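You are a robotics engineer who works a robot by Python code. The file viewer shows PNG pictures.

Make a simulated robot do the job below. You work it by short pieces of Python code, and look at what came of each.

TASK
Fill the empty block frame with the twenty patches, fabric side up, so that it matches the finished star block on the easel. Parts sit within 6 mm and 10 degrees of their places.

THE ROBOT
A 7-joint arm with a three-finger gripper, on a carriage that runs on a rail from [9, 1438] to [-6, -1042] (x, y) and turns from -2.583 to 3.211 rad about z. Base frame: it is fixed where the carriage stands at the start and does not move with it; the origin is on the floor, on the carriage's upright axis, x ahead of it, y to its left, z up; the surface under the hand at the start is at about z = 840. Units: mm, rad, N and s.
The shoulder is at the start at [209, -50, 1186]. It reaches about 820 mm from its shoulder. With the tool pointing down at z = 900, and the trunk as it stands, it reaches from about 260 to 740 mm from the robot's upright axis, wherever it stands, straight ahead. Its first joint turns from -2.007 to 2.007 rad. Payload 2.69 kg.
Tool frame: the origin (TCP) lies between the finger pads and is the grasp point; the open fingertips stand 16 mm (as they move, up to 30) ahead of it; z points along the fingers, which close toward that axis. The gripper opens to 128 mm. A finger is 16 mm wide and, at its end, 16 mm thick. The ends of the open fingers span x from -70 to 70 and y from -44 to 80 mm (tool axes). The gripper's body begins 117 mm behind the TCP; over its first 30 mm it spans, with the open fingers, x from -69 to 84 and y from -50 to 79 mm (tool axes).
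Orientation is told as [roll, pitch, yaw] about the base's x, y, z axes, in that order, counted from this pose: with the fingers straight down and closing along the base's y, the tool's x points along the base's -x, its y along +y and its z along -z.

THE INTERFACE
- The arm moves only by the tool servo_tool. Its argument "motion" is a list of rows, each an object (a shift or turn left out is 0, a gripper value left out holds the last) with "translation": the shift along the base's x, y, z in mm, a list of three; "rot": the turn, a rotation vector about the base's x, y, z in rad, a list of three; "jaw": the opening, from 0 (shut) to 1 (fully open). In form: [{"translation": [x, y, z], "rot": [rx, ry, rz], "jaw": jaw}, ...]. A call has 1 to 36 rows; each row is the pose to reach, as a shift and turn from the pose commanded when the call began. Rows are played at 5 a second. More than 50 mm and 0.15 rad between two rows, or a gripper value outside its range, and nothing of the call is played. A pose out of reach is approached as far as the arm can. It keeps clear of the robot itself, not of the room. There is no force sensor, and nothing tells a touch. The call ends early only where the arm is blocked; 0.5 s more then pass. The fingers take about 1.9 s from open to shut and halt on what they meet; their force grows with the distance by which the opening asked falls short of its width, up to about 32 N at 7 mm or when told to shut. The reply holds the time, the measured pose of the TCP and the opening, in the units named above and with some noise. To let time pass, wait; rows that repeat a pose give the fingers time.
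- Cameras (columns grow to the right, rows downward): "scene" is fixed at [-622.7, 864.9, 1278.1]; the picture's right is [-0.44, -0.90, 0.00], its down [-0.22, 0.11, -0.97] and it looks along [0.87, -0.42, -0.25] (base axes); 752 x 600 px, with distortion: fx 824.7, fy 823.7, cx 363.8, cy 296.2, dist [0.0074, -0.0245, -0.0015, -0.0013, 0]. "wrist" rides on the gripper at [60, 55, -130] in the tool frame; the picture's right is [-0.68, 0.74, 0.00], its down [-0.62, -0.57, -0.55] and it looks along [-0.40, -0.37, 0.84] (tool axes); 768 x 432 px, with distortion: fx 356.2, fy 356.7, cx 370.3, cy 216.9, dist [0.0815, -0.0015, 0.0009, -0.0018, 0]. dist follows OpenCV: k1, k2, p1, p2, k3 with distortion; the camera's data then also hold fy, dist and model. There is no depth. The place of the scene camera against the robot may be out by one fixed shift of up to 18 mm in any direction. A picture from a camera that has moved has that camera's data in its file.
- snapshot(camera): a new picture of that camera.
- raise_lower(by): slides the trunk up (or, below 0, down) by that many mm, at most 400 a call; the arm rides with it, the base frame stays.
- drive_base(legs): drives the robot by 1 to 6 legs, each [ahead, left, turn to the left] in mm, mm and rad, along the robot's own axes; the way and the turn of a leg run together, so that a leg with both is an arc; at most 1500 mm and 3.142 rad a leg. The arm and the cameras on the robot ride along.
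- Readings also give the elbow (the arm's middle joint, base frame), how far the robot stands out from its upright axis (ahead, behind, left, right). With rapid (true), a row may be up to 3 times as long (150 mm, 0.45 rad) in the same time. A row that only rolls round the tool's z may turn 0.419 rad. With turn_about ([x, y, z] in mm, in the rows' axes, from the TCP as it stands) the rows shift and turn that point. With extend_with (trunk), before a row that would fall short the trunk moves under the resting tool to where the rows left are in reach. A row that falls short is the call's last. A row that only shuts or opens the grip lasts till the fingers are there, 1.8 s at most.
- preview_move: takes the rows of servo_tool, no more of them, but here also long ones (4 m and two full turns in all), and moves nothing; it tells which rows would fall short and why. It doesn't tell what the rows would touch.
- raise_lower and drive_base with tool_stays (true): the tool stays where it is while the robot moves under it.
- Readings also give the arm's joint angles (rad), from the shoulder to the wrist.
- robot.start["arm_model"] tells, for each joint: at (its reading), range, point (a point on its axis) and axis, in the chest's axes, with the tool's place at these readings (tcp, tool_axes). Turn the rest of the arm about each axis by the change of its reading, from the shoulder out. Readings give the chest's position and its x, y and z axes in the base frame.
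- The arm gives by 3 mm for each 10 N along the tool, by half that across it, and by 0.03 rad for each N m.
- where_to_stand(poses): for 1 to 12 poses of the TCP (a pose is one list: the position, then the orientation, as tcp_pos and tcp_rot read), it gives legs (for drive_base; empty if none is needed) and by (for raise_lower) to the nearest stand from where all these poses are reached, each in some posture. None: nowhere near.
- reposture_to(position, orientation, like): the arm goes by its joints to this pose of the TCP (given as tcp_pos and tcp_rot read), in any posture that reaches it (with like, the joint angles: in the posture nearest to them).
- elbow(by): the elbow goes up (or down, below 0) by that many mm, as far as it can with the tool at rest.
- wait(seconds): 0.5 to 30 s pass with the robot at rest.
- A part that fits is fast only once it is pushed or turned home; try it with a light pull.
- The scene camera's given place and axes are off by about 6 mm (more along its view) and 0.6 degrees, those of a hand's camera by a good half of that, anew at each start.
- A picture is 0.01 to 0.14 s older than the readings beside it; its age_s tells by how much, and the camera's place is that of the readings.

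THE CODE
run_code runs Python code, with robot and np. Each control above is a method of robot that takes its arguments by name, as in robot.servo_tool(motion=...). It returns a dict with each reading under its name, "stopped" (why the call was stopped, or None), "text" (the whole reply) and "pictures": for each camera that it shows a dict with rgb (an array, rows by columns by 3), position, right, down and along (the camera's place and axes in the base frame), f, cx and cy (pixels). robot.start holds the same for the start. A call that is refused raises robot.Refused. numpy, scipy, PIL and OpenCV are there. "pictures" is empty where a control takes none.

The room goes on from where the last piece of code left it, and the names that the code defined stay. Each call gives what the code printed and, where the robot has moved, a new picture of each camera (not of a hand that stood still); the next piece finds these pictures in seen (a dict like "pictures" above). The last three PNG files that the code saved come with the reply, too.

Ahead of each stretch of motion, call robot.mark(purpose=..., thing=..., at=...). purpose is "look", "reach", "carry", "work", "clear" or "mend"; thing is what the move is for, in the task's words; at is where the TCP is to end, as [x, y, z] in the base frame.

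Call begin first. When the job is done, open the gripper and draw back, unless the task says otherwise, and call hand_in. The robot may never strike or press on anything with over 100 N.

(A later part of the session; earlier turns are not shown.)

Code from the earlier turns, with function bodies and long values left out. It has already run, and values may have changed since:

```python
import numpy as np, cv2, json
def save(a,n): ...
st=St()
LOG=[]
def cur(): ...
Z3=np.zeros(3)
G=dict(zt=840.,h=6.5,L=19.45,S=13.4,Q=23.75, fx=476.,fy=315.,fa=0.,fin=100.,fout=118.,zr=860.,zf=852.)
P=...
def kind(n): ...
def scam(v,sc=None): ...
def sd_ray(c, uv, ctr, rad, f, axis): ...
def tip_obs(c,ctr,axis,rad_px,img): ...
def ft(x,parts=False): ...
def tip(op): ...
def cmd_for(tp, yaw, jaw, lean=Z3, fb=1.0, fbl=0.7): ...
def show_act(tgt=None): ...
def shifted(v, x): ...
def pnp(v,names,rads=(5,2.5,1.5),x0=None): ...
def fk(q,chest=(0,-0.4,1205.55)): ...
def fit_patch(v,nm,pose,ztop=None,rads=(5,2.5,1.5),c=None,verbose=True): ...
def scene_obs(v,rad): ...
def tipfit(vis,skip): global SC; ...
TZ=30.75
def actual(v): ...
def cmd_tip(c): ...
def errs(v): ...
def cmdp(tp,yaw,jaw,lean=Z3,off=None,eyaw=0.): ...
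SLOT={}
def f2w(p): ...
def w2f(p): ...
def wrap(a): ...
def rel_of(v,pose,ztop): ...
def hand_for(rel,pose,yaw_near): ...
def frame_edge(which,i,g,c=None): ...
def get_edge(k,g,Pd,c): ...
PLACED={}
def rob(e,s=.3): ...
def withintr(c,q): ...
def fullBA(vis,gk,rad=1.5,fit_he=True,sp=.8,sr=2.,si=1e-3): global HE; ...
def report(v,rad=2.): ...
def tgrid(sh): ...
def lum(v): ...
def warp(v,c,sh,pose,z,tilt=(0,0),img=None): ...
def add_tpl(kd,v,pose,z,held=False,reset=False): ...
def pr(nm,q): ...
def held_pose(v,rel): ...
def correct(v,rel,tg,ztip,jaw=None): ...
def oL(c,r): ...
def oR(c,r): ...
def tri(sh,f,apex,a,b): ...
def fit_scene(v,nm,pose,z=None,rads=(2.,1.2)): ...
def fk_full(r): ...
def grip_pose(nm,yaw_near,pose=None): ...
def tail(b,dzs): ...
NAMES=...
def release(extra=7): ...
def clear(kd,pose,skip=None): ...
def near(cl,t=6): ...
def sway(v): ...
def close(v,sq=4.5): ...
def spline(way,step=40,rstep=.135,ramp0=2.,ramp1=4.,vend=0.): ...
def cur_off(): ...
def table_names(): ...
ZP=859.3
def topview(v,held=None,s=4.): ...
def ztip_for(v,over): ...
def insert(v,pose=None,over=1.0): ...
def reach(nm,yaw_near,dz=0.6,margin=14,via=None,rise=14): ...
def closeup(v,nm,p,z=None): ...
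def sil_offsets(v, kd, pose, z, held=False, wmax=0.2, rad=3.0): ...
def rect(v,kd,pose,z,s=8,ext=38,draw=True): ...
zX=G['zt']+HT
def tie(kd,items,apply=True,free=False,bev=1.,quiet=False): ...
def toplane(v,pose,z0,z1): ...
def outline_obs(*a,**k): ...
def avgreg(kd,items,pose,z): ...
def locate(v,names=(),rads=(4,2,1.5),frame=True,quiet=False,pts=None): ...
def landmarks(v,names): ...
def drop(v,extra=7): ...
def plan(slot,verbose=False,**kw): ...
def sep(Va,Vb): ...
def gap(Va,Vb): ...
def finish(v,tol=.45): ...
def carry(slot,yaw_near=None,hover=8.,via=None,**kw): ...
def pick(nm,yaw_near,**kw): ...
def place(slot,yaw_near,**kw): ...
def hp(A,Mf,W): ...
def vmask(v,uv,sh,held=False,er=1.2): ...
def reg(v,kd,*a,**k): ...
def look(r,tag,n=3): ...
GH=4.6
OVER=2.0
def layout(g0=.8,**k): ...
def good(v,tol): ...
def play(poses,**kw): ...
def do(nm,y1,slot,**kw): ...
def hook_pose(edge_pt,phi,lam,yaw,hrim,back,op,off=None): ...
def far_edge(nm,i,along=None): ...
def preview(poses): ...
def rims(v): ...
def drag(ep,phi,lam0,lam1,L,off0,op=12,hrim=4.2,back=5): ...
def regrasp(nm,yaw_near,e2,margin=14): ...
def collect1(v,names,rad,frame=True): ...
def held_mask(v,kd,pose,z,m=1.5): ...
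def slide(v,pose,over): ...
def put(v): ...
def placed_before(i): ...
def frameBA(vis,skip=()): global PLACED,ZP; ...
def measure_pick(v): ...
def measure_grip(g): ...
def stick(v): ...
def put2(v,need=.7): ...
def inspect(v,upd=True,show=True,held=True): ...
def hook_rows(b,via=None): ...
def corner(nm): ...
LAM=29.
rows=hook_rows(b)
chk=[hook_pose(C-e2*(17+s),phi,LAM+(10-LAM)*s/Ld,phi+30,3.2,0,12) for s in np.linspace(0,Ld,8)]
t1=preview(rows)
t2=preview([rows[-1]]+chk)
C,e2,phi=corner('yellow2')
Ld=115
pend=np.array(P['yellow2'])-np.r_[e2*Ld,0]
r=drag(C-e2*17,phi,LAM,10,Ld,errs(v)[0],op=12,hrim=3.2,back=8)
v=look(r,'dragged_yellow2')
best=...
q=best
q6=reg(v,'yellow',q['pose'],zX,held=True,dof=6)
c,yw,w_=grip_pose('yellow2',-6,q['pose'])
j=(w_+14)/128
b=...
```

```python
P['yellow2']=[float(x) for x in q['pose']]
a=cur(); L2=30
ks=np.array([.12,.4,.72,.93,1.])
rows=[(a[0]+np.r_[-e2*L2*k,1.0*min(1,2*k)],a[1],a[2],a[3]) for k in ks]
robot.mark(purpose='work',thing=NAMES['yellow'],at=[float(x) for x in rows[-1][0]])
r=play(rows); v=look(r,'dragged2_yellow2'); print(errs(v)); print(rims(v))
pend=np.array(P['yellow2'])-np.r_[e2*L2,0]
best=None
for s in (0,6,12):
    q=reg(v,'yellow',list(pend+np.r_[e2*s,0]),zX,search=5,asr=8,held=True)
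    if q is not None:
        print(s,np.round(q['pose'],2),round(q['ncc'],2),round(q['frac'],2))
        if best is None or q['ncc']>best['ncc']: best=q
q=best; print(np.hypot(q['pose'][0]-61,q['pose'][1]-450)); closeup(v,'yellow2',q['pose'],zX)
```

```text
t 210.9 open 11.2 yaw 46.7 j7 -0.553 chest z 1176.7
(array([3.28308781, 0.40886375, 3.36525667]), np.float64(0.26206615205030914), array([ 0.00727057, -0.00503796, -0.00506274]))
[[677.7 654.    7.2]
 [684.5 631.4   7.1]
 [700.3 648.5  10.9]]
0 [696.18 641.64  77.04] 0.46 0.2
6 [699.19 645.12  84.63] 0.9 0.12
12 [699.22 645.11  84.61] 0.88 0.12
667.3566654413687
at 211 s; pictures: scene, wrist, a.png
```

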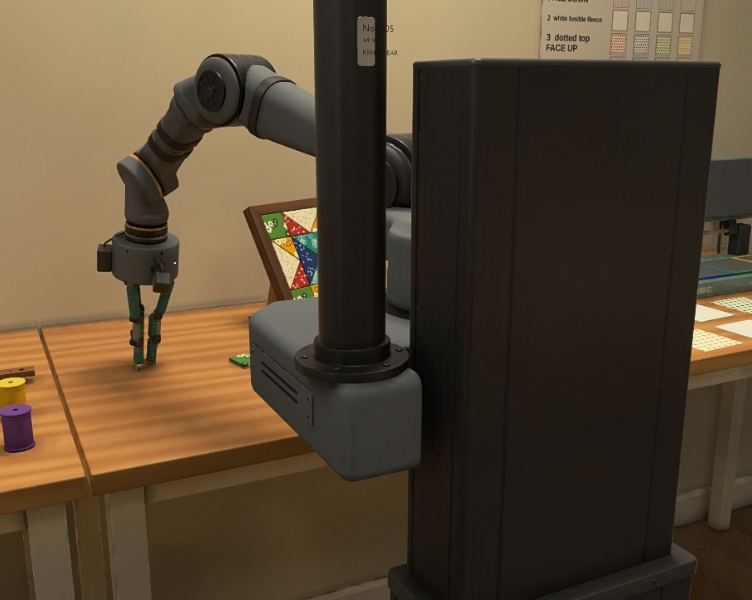

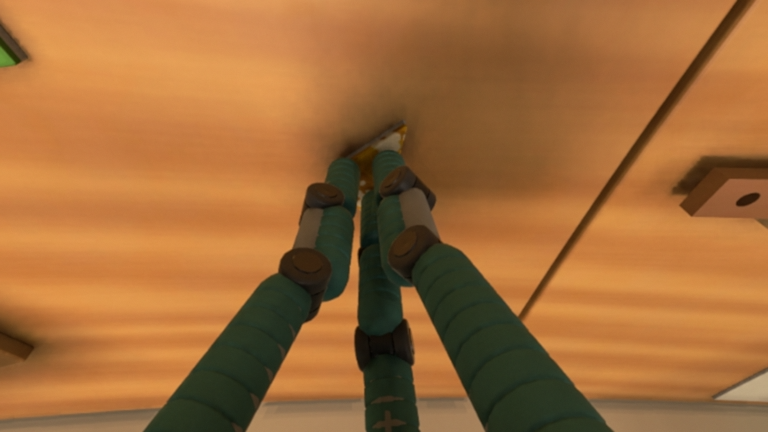

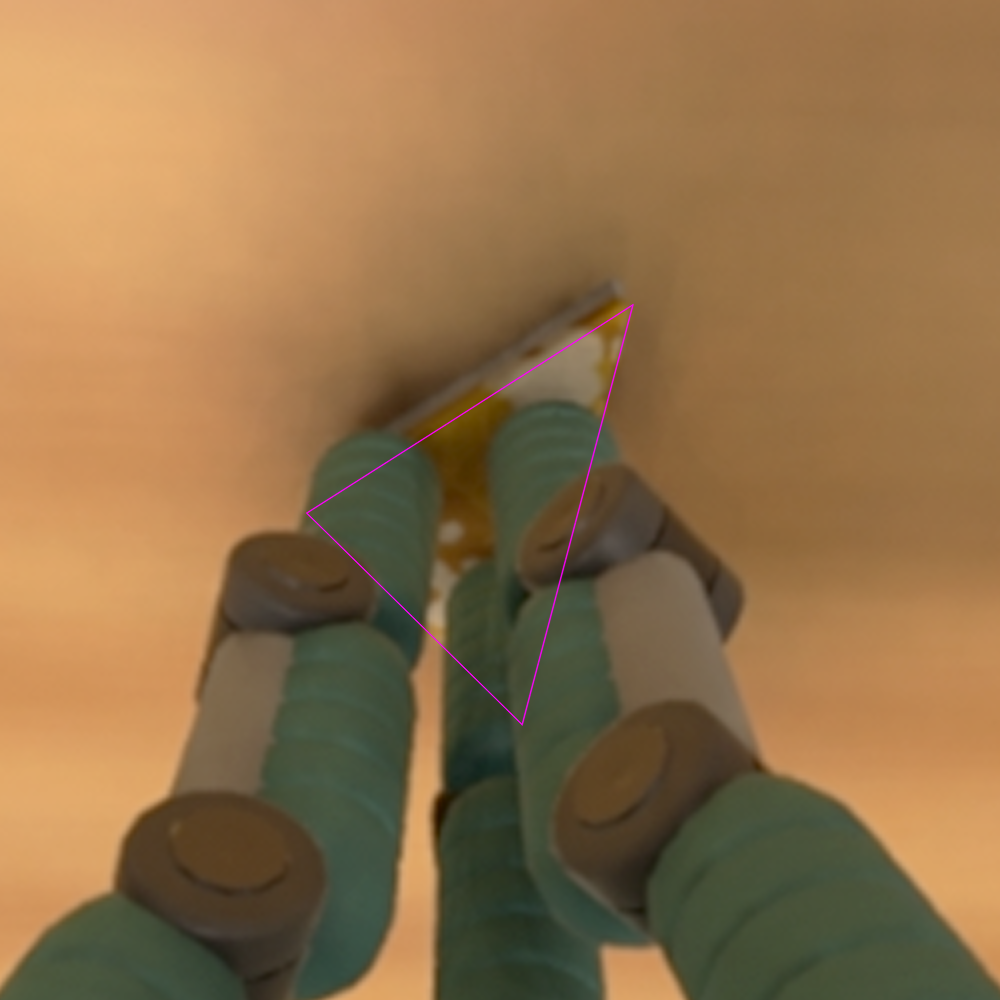

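```python
P['yellow2']=[697.8,644.9,84.2]; nm='yellow2'
c,yaw,w_=grip_pose(nm,-6); j=(w_+15)/128; b=cmdp(np.r_[c,G['zt']+GH+.6-(TZ-tip(w_))],yaw,j); a=cur()
way=[a,(a[0]+np.r_[e2*1,13],a[1]-3,a[2]*.9,a[3]),((a[0]+b[0])/2+[0,0,22],(a[1]+yaw)/2,a[2]*.4,j),(b[0]+[0,0,15],yaw,Z3,j),b]
rows=spline(way,step=22,ramp0=1.5,ramp1=3.); rows=[(p,y,l,(a[3] if p[2]<a[0][2]+12 and i<3 else j)) for i,(p,y,l,_) in enumerate(rows)]
t1=preview(rows); print(t1,[(np.round(p,1).tolist(),round(y)) for p,y,l,_ in rows])
if 'short' not in t1:
    robot.mark(purpose='reach',thing=NAMES['yellow'],at=[float(x) for x in b[0]])
    r=play(rows); v=look(r,'at_'+nm); print(errs(v)); p0=np.array(P[nm]); ok=measure_pick(v); closeup(v,nm,P[nm],zX)
    if ok and np.hypot(*(np.array(P[nm])-p0)[:2])<5 and np.abs(errs(v)[2][:2]).max()<.02:
        g=close(v); print(measure_grip(g))
```

```text
every row is in reach [([687.8, 645.1, 882.1], 45), ([688.8, 645.1, 889.1], 41), ([689.7, 645.0, 892.3], 36), ([690.5, 644.8, 894.5], 30), ([691.4, 644.7, 895.5], 23), ([692.4, 644.6, 895.6], 17), ([693.7, 644.5, 895.0], 10), ([695.0, 644.4, 893.7], 2), ([696.0, 644.4, 891.6], -3), ([696.4, 644.4, 888.7], -6), ([696.4, 644.4, 878.8], -6), ([696.4, 644.4, 873.6], -6)]
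t 213.8 open 44.3 yaw -5.8 j7 0.091 chest z 1176.7
(array([ 1.66620911, -0.5002434 ,  1.00071199]), np.float64(0.017667150180604274), array([ 0.00120916, -0.00647982, -0.00000392]))
Traceback (most recent call last):
  File "code97", line 8, in <module>
    r=play(rows); v=look(r,'at_'+nm); print(errs(v)); p0=np.array(P[nm]); ok=measure_pick(v); closeup(v,nm,P[nm],zX)
                                                                             ~~~~~~~~~~~~^^^
  File "code68", line 4, in measure_pick
    sdz=np.sqrt(np.linalg.inv(v['H'])[2,2]); sdz=sdz if sdz<.2 else .7; k=sdz**2/(sdz**2+q4['sd'][3]**2+.2**2); ok=q['ncc']>.88; st.zfix=0.
                              ~^^^^^
KeyError: 'H'
at 214 s; pictures: scene, wrist
```

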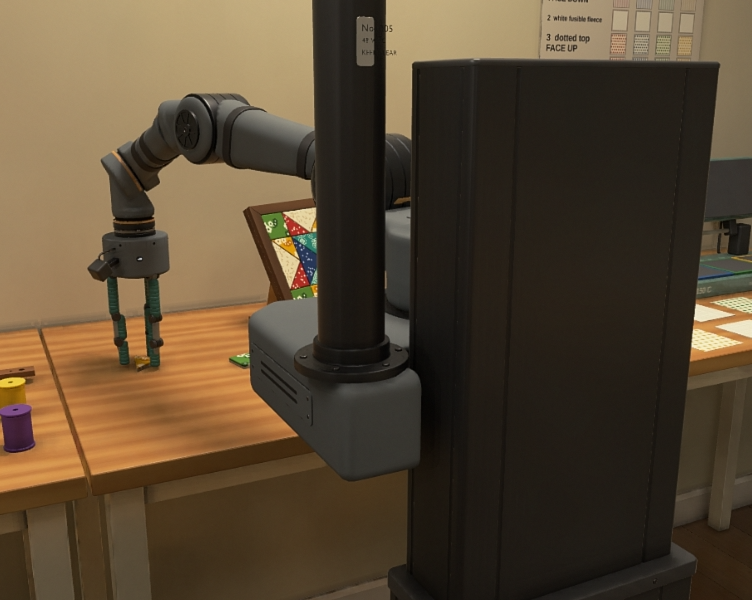

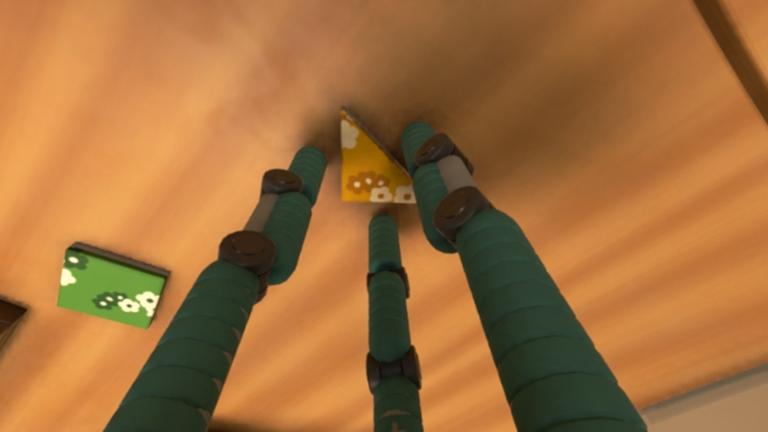

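```python
locate(v,quiet=True); p0=np.array(P[nm]); ok=measure_pick(v); print(errs(v))
if ok and np.hypot(*(np.array(P[nm])-p0)[:2])<5:
    g=close(v); print(measure_grip(g))
```

```text
yellow2 pose [697.65 644.42  84.33] moved [-0.2 -0.5  0.1] ncc 0.98 frac 0.86 dz -0.29 0.37 tips over table 5.85
(array([ 1.57040508, -0.50015313,  1.2200057 ]), np.float64(0.016552257424775618), array([ 0.00120587, -0.00647474, -0.0000039 ]))
t 214.7 open 29.2 yaw -5.7 j7 0.091 chest z 1176.7
expected 29.4
grip ncc 0.97 frac 0.65 dz,tilt% [-1.81  1.72 -1.62] rel [ 0.3   0.6  90.14  4.25] sticks out 3.73
True
at 215 s; pictures: scene, wrist
```

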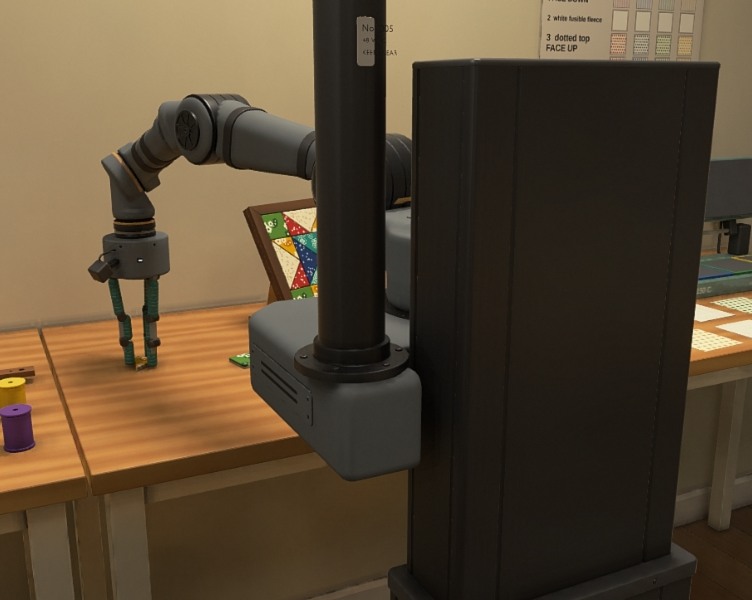

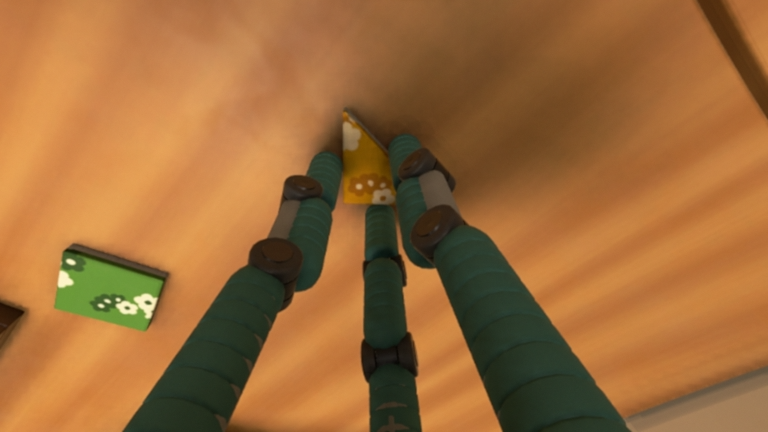

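```python
v=carry('yellow_left',45,hover=7.5,g0=.4); inspect(v)
print(np.round(np.array(w2f(v['held']))-SLOT['yellow_left'],2), v['ok'])
```

```text
layout: gap 0.4 least insert room [('green_farleft', 1.83), ('yellow_left', 2.14)]
yellow_left target off [-0.99  0.08] {'wleft': 2.25, 'teal_far': 3.89, 'red_far': 2.89, 'navy_left': 2.03, 'red_left': 1.59, 'cream_left': 2.26} | insert off [0.55 0.11 0.  ] {'wleft': 2.14, 'teal_far': 3.87, 'red_far': 2.77, 'navy_left': 2.14, 'red_left': 2.14, 'cream_left': 2.58}
t 218.1 open 29.2 yaw 44.8 j7 -0.836 chest z 1177.4
loc d [ 0.3  0.3  0.4  0.5 -0.3 -0.9] sd [0.07 0.05 0.09] med 0.1 146 | tip [516.11 378.97 866.17] 44.73 [0.23 0.13] | act-cmd [ 1.27 -1.   -0.1 ] -0.08
held slip [-0.05 -0.01  0.07] ncc 0.97 frac 0.65 dz,tilt% [-0.57 -0.18  0.85]
  changed: ['red_left [-0.1 -0.1 -0.4] 0.99/0.56']
vs target [ 0.48 -0.31 -0.01] clear {'wleft': 2.56, 'teal_far': 3.46, 'red_far': 2.41, 'navy_left': 1.7, 'red_left': 2.17, 'cream_left': 2.8} tips over rim 7.0 bottom under rim -3.27
[-0.52 -0.23 -0.01] True
at 218 s; pictures: scene, wrist, a.png
```

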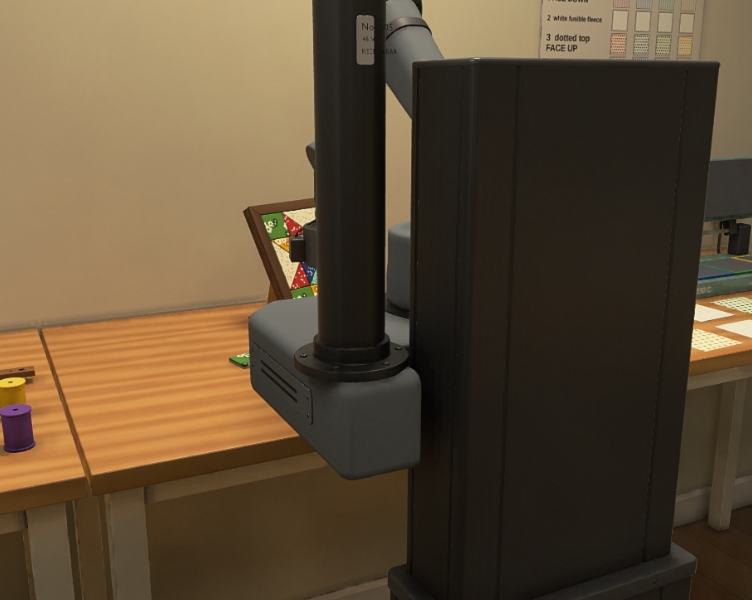

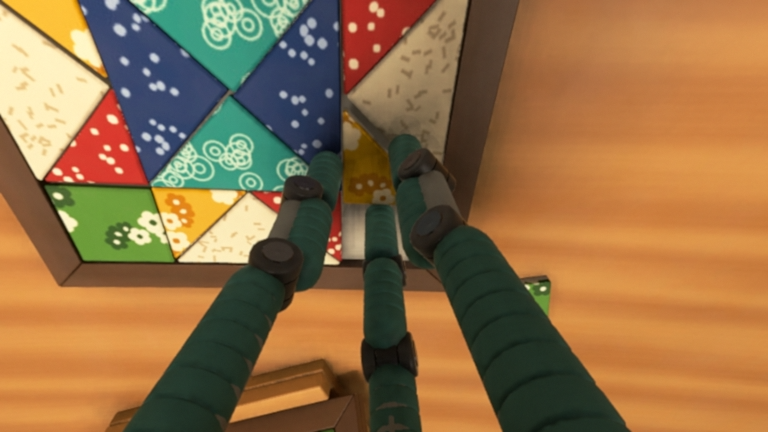

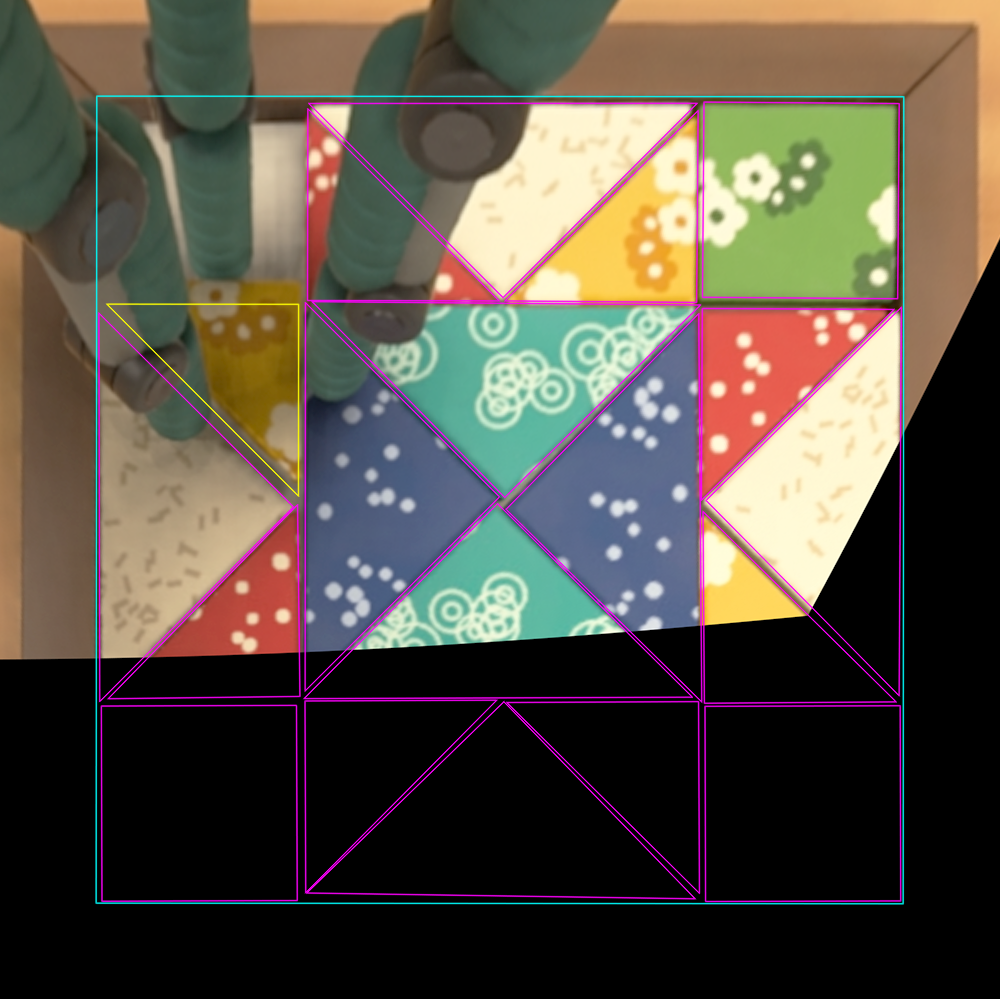

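```python
st.tg=np.array(f2w(np.array(SLOT['yellow_left'],float)+[-1.2,-.05,0])); st.ins=st.tg.copy()
print(near(clear('yellow',st.tg)))
v=insert(v,over=OVER-.3); inspect(v,show=False)
o=np.array(w2f(v['held']))-SLOT['yellow_left']; print(o.round(2),v['ok'])
if v['ok'] and o[0]<-.6 and min(v['cl'].values())>.5:
    w=drop(v); print(w['ok'],np.round(np.array(w2f(P['yellow2']))-SLOT['yellow_left'],2))
```

```text
{'wleft': 2.38, 'teal_far': 3.82, 'red_far': 2.89, 'navy_left': 1.88, 'red_left': 1.48, 'cream_left': 2.19}
t 218.9 open 29.2 yaw 44.8 j7 -0.827 chest z 1177.4
loc d [-0.3  0.4  0.1  0.6 -0.4  0.8] sd [0.06 0.04 0.09] med 0.09 147 | tip [515.46 379.4  860.94] 44.74 [0.24 0.04] | act-cmd [ 1.31 -0.75 -0.02] -0.08
held slip [-0.01 -0.   -0.03] ncc 0.98 frac 0.65 dz,tilt% [-0.54  0.18  0.58]
vs target [ 0.03  0.25 -0.03] clear {'wleft': 2.13, 'teal_far': 4.04, 'red_far': 3.09, 'navy_left': 2.12, 'red_left': 1.57, 'cream_left': 2.01} tips over rim 1.78 bottom under rim 1.96
[-1.17  0.2  -0.03] True
t 219.5 open 36.5 yaw 44.8 j7 -0.827 chest z 1177.4
loc d [-0.4  0.4  0.2  0.6 -0.4  0.7] sd [0.06 0.05 0.09] med 0.09 145 | tip [515.31 379.37 861.04] 44.73 [0.25 0.04] | act-cmd [ 1.15 -0.78  0.07] -0.08
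landed shift [-0.16 -0.16  1.42] ncc 0.98 frac 0.74 | 6dof [-0.58 -0.18  1.24] dz,tilt% [ 0.87 -0.7  -1.67] ncc 0.981
clear {'wleft': 1.96, 'teal_far': 4.16, 'red_far': 3.16, 'navy_left': 1.14, 'red_left': 1.88, 'cream_left': 1.41}
True [-1.32  0.04  1.39]
at 220 s; pictures: scene, wrist, a.png
```

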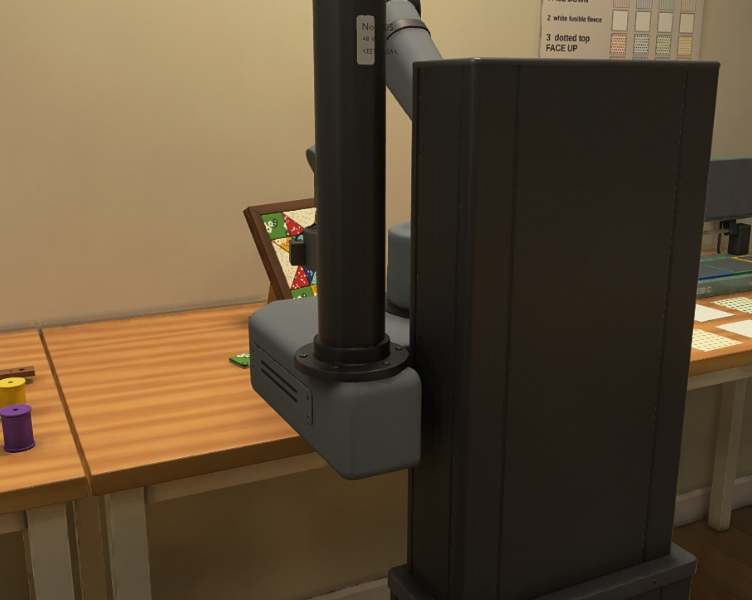

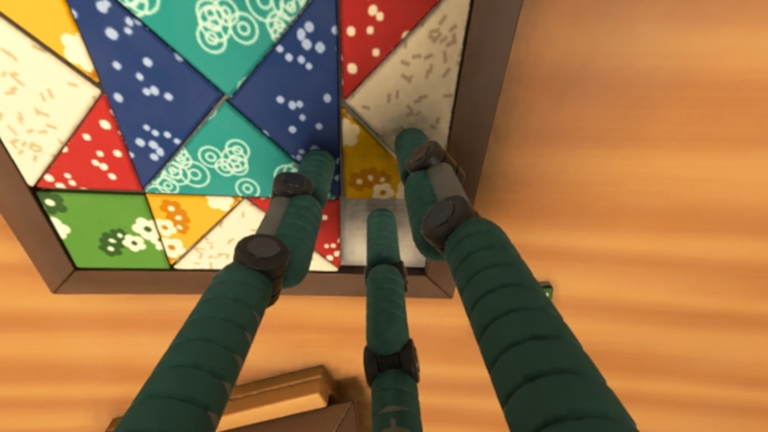

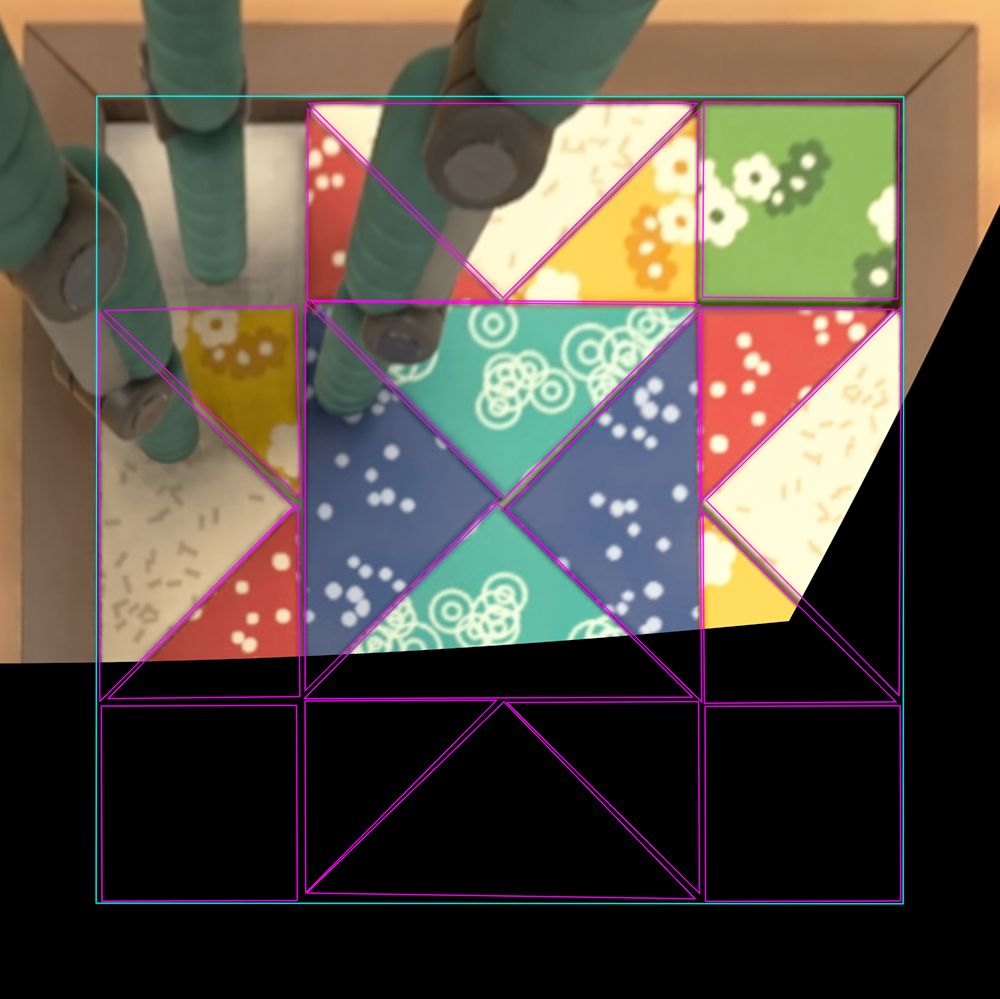

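```python
for vv in LOG[-12:]:
    qq=reg(vv,'green',P['green3'],zX,search=3)
    if qq is not None and qq['frac']>.6: print(vv.get('tag'),np.round(qq['pose'],1),round(qq['ncc'],2),round(qq['frac'],2))
print(grip_pose('green3',-2), SLOT['green_farleft'])
g=pick('green3',-2); print(g is not None)
```

```text
hover_cream3 [630.8 486.7 -76.9] 0.99 0.98
in_cream3 [630.8 486.7 -76.9] 0.99 0.98
in_cream3 [630.8 486.7 -76.9] 0.99 0.98
rel_cream3 [630.7 486.7 -76.9] 0.99 0.98
at_yellow2 [633.8 486.1 -77. ] 0.98 0.98
grip_yellow2 [633.8 487.1 -76.9] 0.98 0.98
(array([635.38938004, 483.5705004 ]), np.float64(-1.9898213092444479), 58.66415541288461) [75, 75, 0]
t 222.4 open 72.3 yaw -2.0 j7 0.012 chest z 1177.4
green3 pose [631.79 485.63 -77.03] moved [ 0.8 -0.7 -0. ] ncc 0.99 frac 0.97 dz -0.62 0.14 tips over table 7.49
t 223.3 open 58.1 yaw -1.8 j7 -0.002 chest z 1177.4
expected 59.1
grip ncc 0.98 frac 0.92 dz,tilt% [-1.32  0.76 -0.07] rel [ -4.42   2.82 -75.24   3.99] sticks out 4.34
True
at 223 s; pictures: scene, wrist
```

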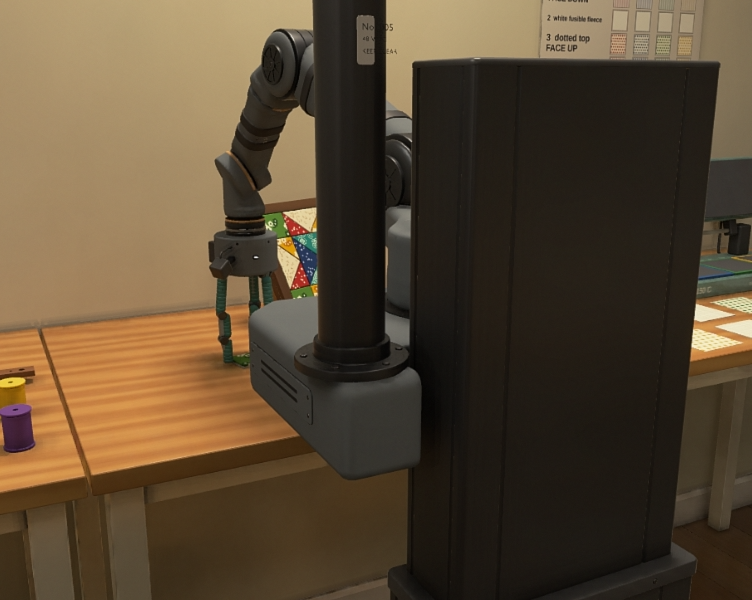

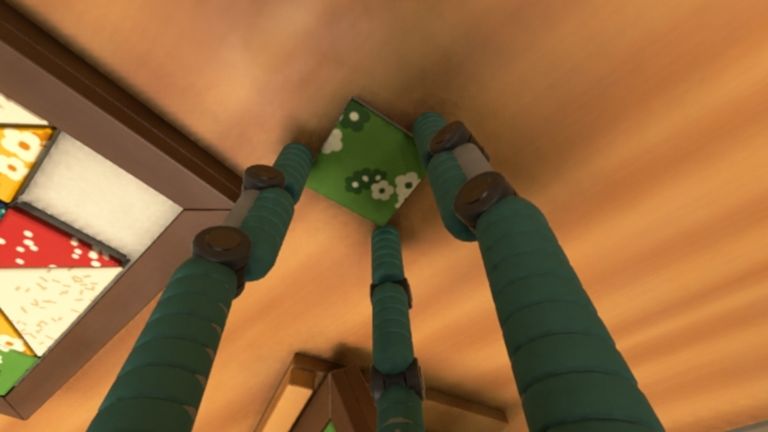

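```python
v=carry('green_farleft',75,hover=7.5); inspect(v)
print(np.round(np.array(w2f(v['held']))-SLOT['green_farleft'],2), v['ok'], st.ins, st.tg)
```

```text
layout: gap 0.8 least insert room [('green_farleft', 1.82)]
green_farleft target off [-0.16 -0.16] {'wfar': 1.63, 'wleft': 1.63, 'teal_far': 3.57, 'cream_far': 2.56, 'red_far': 2.28, 'navy_left': 2.09, 'cream_left': 3.95, 'yellow_left': 2.03} | insert off [-0.19 -0.19  0.  ] {'wfar': 1.82, 'wleft': 1.82, 'teal_far': 3.34, 'cream_far': 2.37, 'red_far': 2.09, 'navy_left': 1.82, 'cream_left': 3.82, 'yellow_left': 1.84}
t 227.1 open 58.5 yaw 75.2 j7 -1.386 chest z 1177.4
loc d [-0.3  1.2  0.3  0.4 -0.2  0.6] sd [0.07 0.06 0.11] med 0.08 99 | tip [560.04 394.17 867.2 ] 75.16 [0.12 0.03] | act-cmd [1.82 0.23 1.28] -0.03
held slip [ 0.02 -0.01 -0.02] ncc 0.99 frac 0.93 dz,tilt% [-0.49  0.06  0.51]
vs target [ 0.34  0.63 -0.05] clear {'wfar': 1.26, 'wleft': 0.98, 'teal_far': 4.29, 'cream_far': 3.16, 'red_far': 2.93, 'navy_left': 2.81, 'cream_left': 4.19, 'yellow_left': 2.33} tips over rim 8.4 bottom under rim -4.04
[ 0.18  0.47 -0.05] True [555.66890244 389.79582833  -0.0479353 ] [555.8617226  389.98832613  -0.0479353 ]
at 227 s; pictures: scene, wrist, a.png
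```

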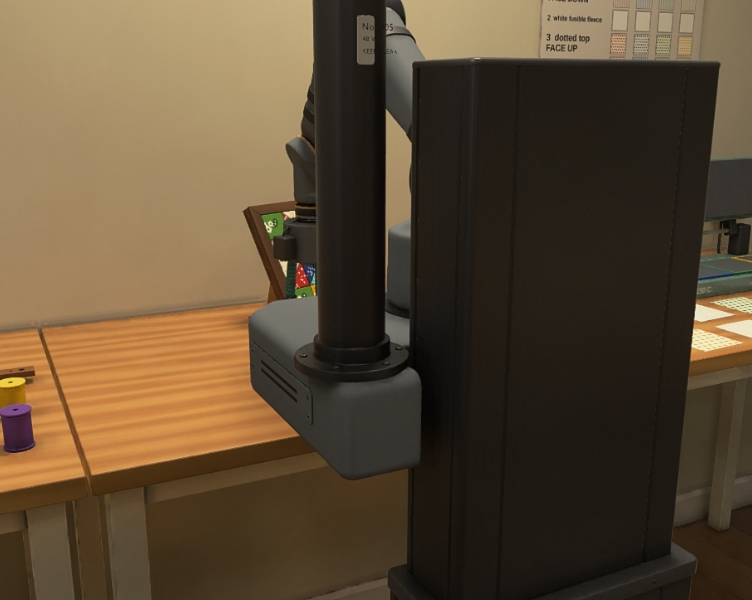

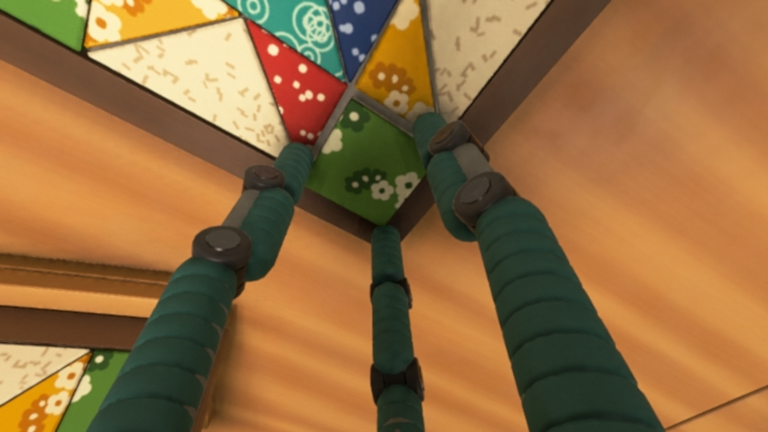

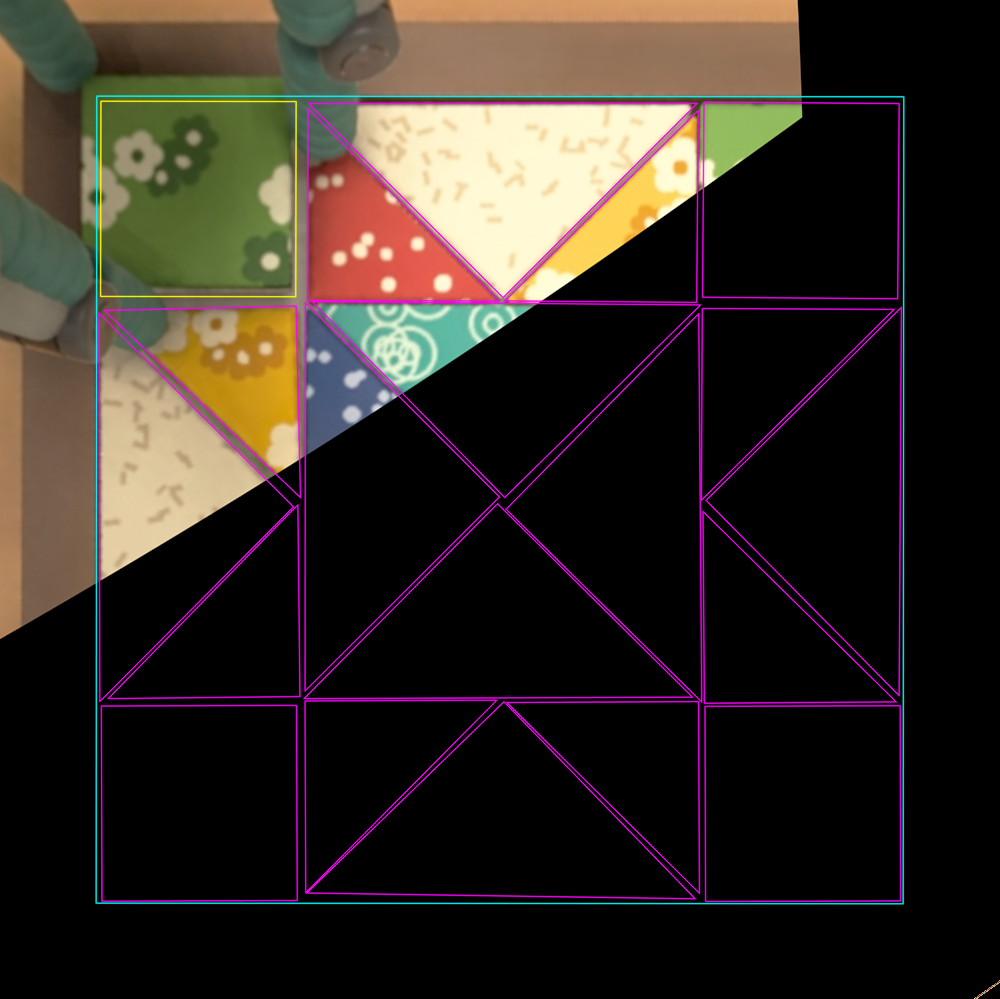

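```python
st.tg=st.ins.copy()
v=insert(v,over=OVER-.2); inspect(v,show=False)
o=np.array(w2f(v['held']))-SLOT['green_farleft']; print(o.round(2),v['ok'])
if v['ok'] and min(v['cl'].values())>.5:
    w=drop(v); print(w['ok'],np.round(np.array(w2f(P['green3']))-SLOT['green_farleft'],2))
```

```text
t 228.1 open 58.5 yaw 75.2 j7 -1.381 chest z 1177.4
loc d [-0.1  0.5  0.3  0.3 -0.1  0.3] sd [0.07 0.05 0.1 ] med 0.09 98 | tip [559.38 393.27 860.96] 75.11 [0.15 0.01] | act-cmd [1.69 0.14 1.65] -0.14
held slip [-0.   -0.   -0.01] ncc 0.99 frac 0.93 dz,tilt% [-0.62  0.17  0.82]
vs target [-0.13 -0.09 -0.11] clear {'wfar': 1.9, 'wleft': 1.86, 'teal_far': 3.27, 'cream_far': 2.23, 'red_far': 2.02, 'navy_left': 1.7, 'cream_left': 3.75, 'yellow_left': 1.63} tips over rim 2.17 bottom under rim 2.2
[-0.48 -0.44 -0.11] True
t 228.7 open 65.6 yaw 75.2 j7 -1.381 chest z 1177.4
loc d [-0.1  0.5  0.2  0.5 -0.3  0.4] sd [0.07 0.05 0.1 ] med 0.09 100 | tip [559.26 393.19 860.71] 75.13 [0.15 0.01] | act-cmd [1.58 0.06 1.4 ] -0.12
landed shift [0.45 0.44 0.19] ncc 0.99 frac 0.96 | 6dof [0.43 0.43 0.21] dz,tilt% [0.04 0.04 0.17] ncc 0.989
clear {'wfar': 1.47, 'wleft': 1.43, 'teal_far': 3.74, 'cream_far': 2.75, 'red_far': 2.42, 'navy_left': 2.28, 'cream_left': 3.99, 'yellow_left': 2.15}
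True [-0.04  0.01  0.08]
at 229 s; pictures: scene, wrist, a.png
```

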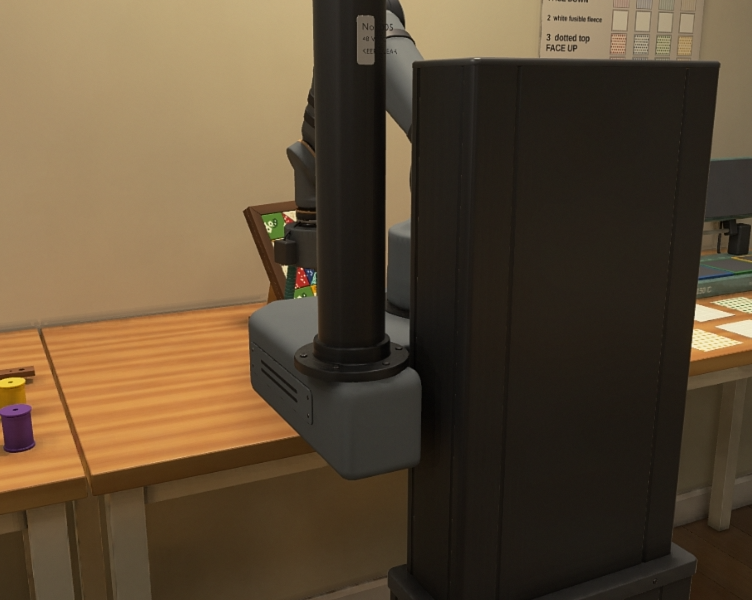

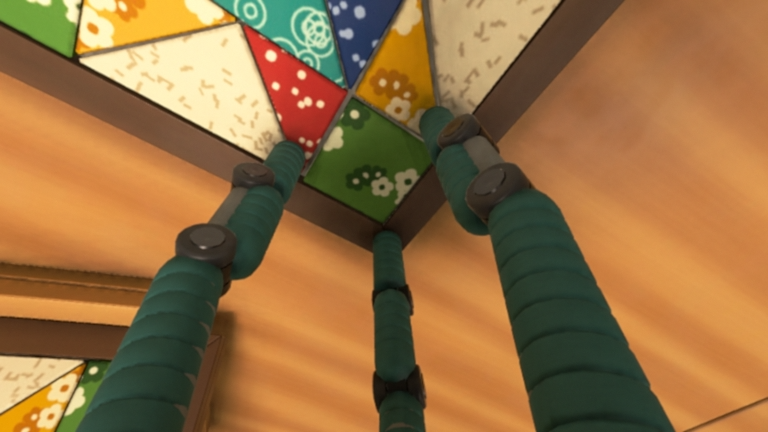

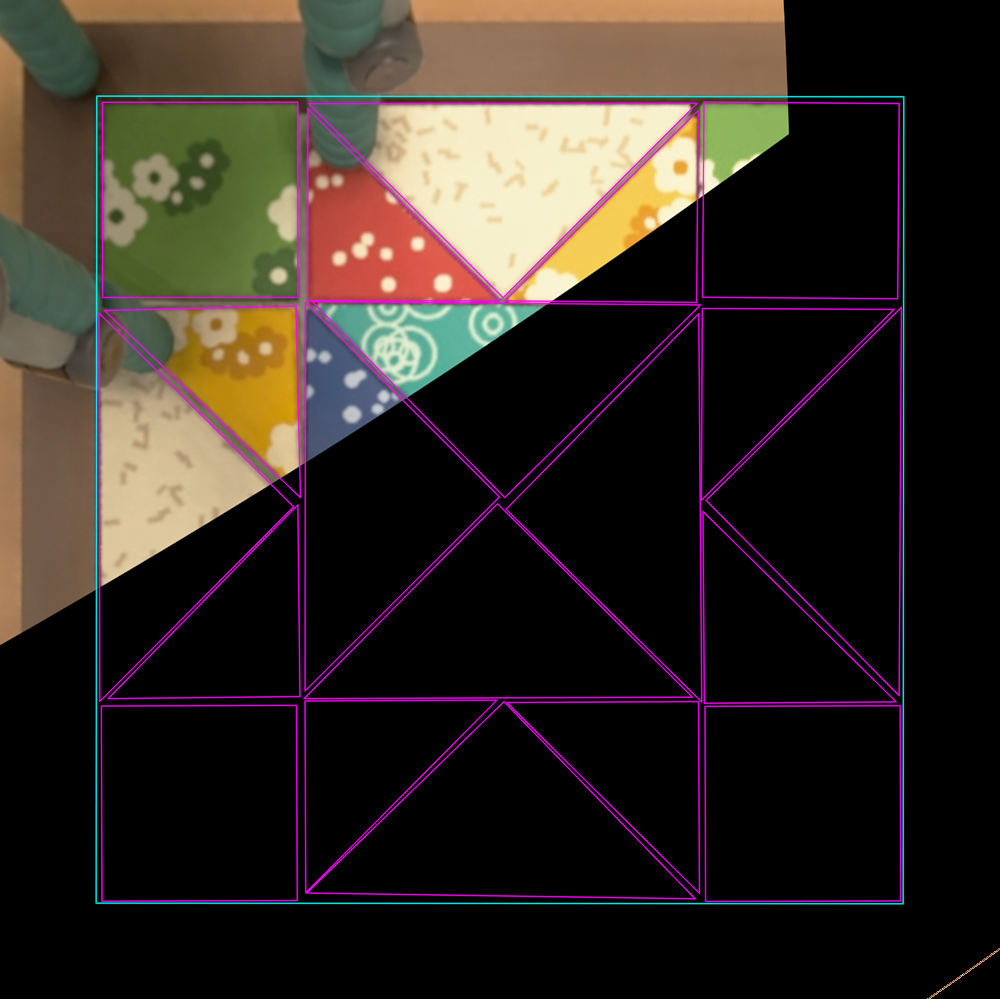

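```python
a=cur(); b=(np.array([440.,520.,1050.]),48.,Z3,1.)
way=[a,(a[0]+[0,0,22],a[1],Z3,a[3]),(a[0]+[-25,25,85],a[1]-7,Z3,1.),b]
rows=spline(way,ramp1=4.); rows=[(p,y,l,(a[3] if p[2]<a[0][2]+15 else 1.)) for p,y,l,_ in rows]
t1=preview(rows); print(t1,len(rows))
if 'short' not in t1:
    robot.mark(purpose='clear',thing='finished block in the frame',at=[float(x) for x in b[0]])
    r=play(rows); w=look(r,'final')
    inspect(w,upd=False,held=False)
    for n in PLACED:
        qq=reg(w,kind(n),P[n],ZP); o=np.array(w2f(P[n]))-SLOT[PLACED[n]]; o[2]=wrap(o[2])
        if qq is None: print(PLACED[n],o.round(1),'not seen'); continue
        o2=np.array(w2f(qq['pose']))-SLOT[PLACED[n]]; o2[2]=wrap(o2[2])
        print('%-16s'%PLACED[n],'tracked',o.round(1),'now',o2.round(1),'ncc %.2f frac %.2f'%(qq['ncc'],qq['frac']))
    im=robot.start['pictures']['scene']['rgb']; save(im,'b.png')
```

```text
every row is in reach 10
t 231.2 open 127.3 yaw 48.0 j7 -0.606 chest z 1177.4
loc d [-1.5  0.4  0.2 -0.4  0.8  0.6] sd [0.23 0.18 0.23] med 0.08 148 | tip [ 441.06  518.84 1019.26] 47.9 [-0.01 -0.16] | act-cmd [ 1.58 -1.57  0.01] -0.1
teal_near        tracked [-0.1  0.5  0.3] now [-0.2  0.5  0.2] ncc 0.96 frac 0.98
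green_nearright  tracked [-0.9 -0.8  0.2] now [-0.9 -0.6 -0.6] ncc 0.99 frac 0.16
red_near         tracked [ 0.2 -0.4  0.3] now [ 0.3 -0.3  0.4] ncc 0.97 frac 0.76
cream_near       tracked [ 0.4 -0.6 -0.8] now [ 0.5 -0.5 -0.8] ncc 0.99 frac 0.39
yellow_right     tracked [-1.3 -0.4  0.5] now [-1.2 -0.3  0.5] ncc 0.89 frac 0.79
cream_right      tracked [-0.2 -0.7 -0.3] now [-0.2 -0.7 -0.3] ncc 0.94 frac 0.78
red_right        tracked [-1.5  0.1 -0.2] now [-1.6  0.1 -0.2] ncc 0.95 frac 0.95
green_farright   tracked [-0.  -0.2 -0.4] now [-0.1 -0.1 -0.3] ncc 0.95 frac 0.67
navy_right       tracked [-2.1 -0.7  0.5] now [-2.1 -0.7  0.4] ncc 0.99 frac 0.96
teal_far         tracked [-0.2 -1.4 -0.4] now [-0.3 -1.4 -0.3] ncc 0.92 frac 0.40
yellow_near      tracked [ 0.4 -0.8  0.3] now [ 0.4 -0.7  0.2] ncc 0.91 frac 0.90
green_nearleft   tracked [-0.9  0.1  0.3] now [-0.8  0.1  0.1] ncc 0.98 frac 0.82
yellow_far [-1.1  0.2 -0.4] not seen
cream_far        tracked [-0.3 -0.7  0.1] now [ 0.3 -1.3  1.7] ncc 0.90 frac 0.04
red_far          tracked [-0.8 -1.3 -0.1] now [-0.7 -1.6  0.5] ncc 0.93 frac 0.08
navy_left        tracked [ 0.8 -0.7 -0. ] now [ 0.7 -0.7 -0.1] ncc 0.99 frac 0.76
red_left         tracked [ 0.  -0.5  0.7] now [-0.  -0.5  0.6] ncc 0.97 frac 0.95
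cream_left       tracked [-1.8  0.7  0.2] now [-1.8  0.7  0.1] ncc 0.94 frac 0.89
yellow_left      tracked [-1.3  0.1  1.4] now [-1.4  0.   1.3] ncc 0.96 frac 0.23
green_farleft    tracked [-0.   0.   0.1] now [-0.1 -0.1 -0. ] ncc 0.95 frac 0.93
at 231 s; pictures: scene, wrist, a.png, b.png
```

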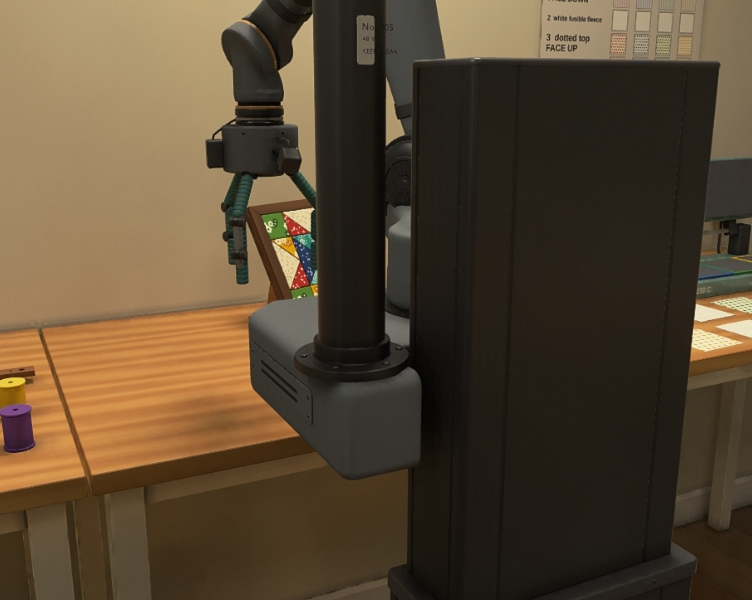

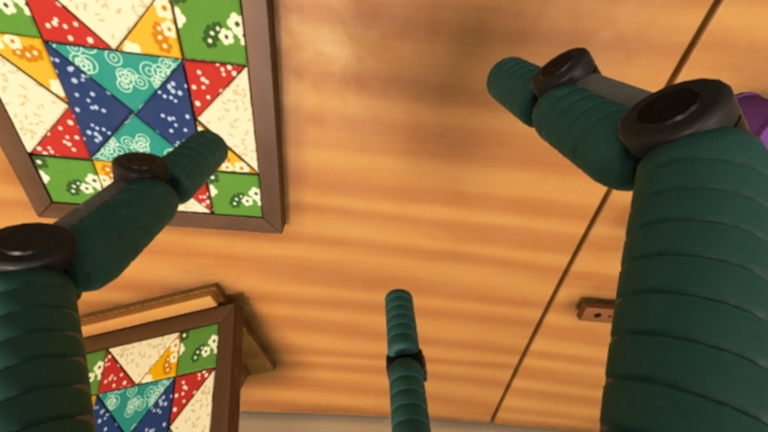

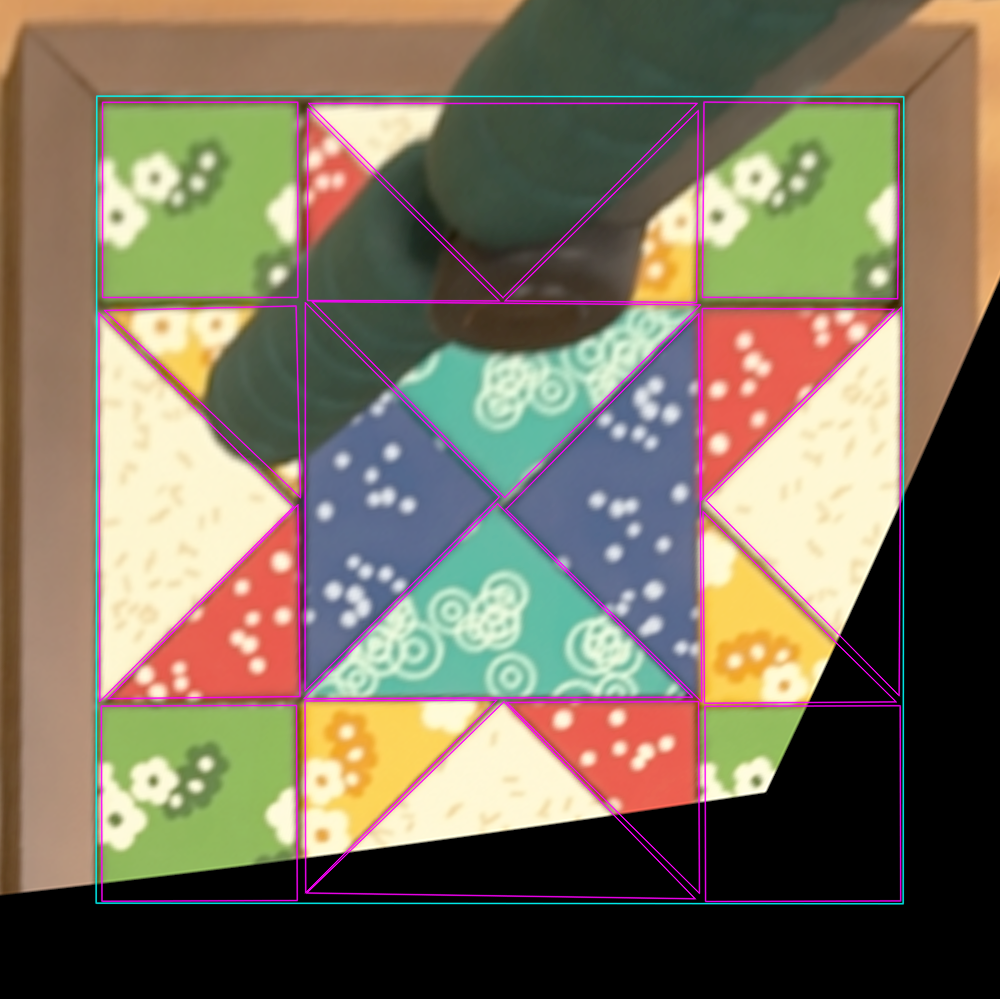

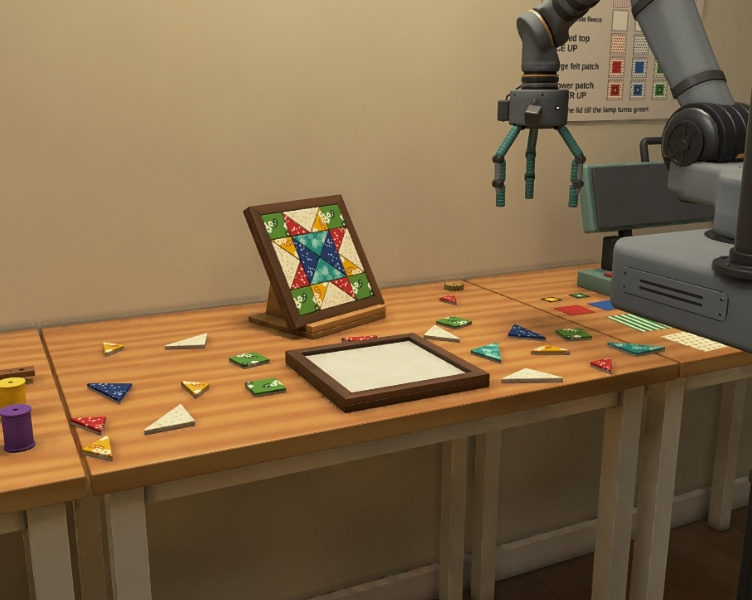

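Request:
hand_in()

```text
Handed in.
```

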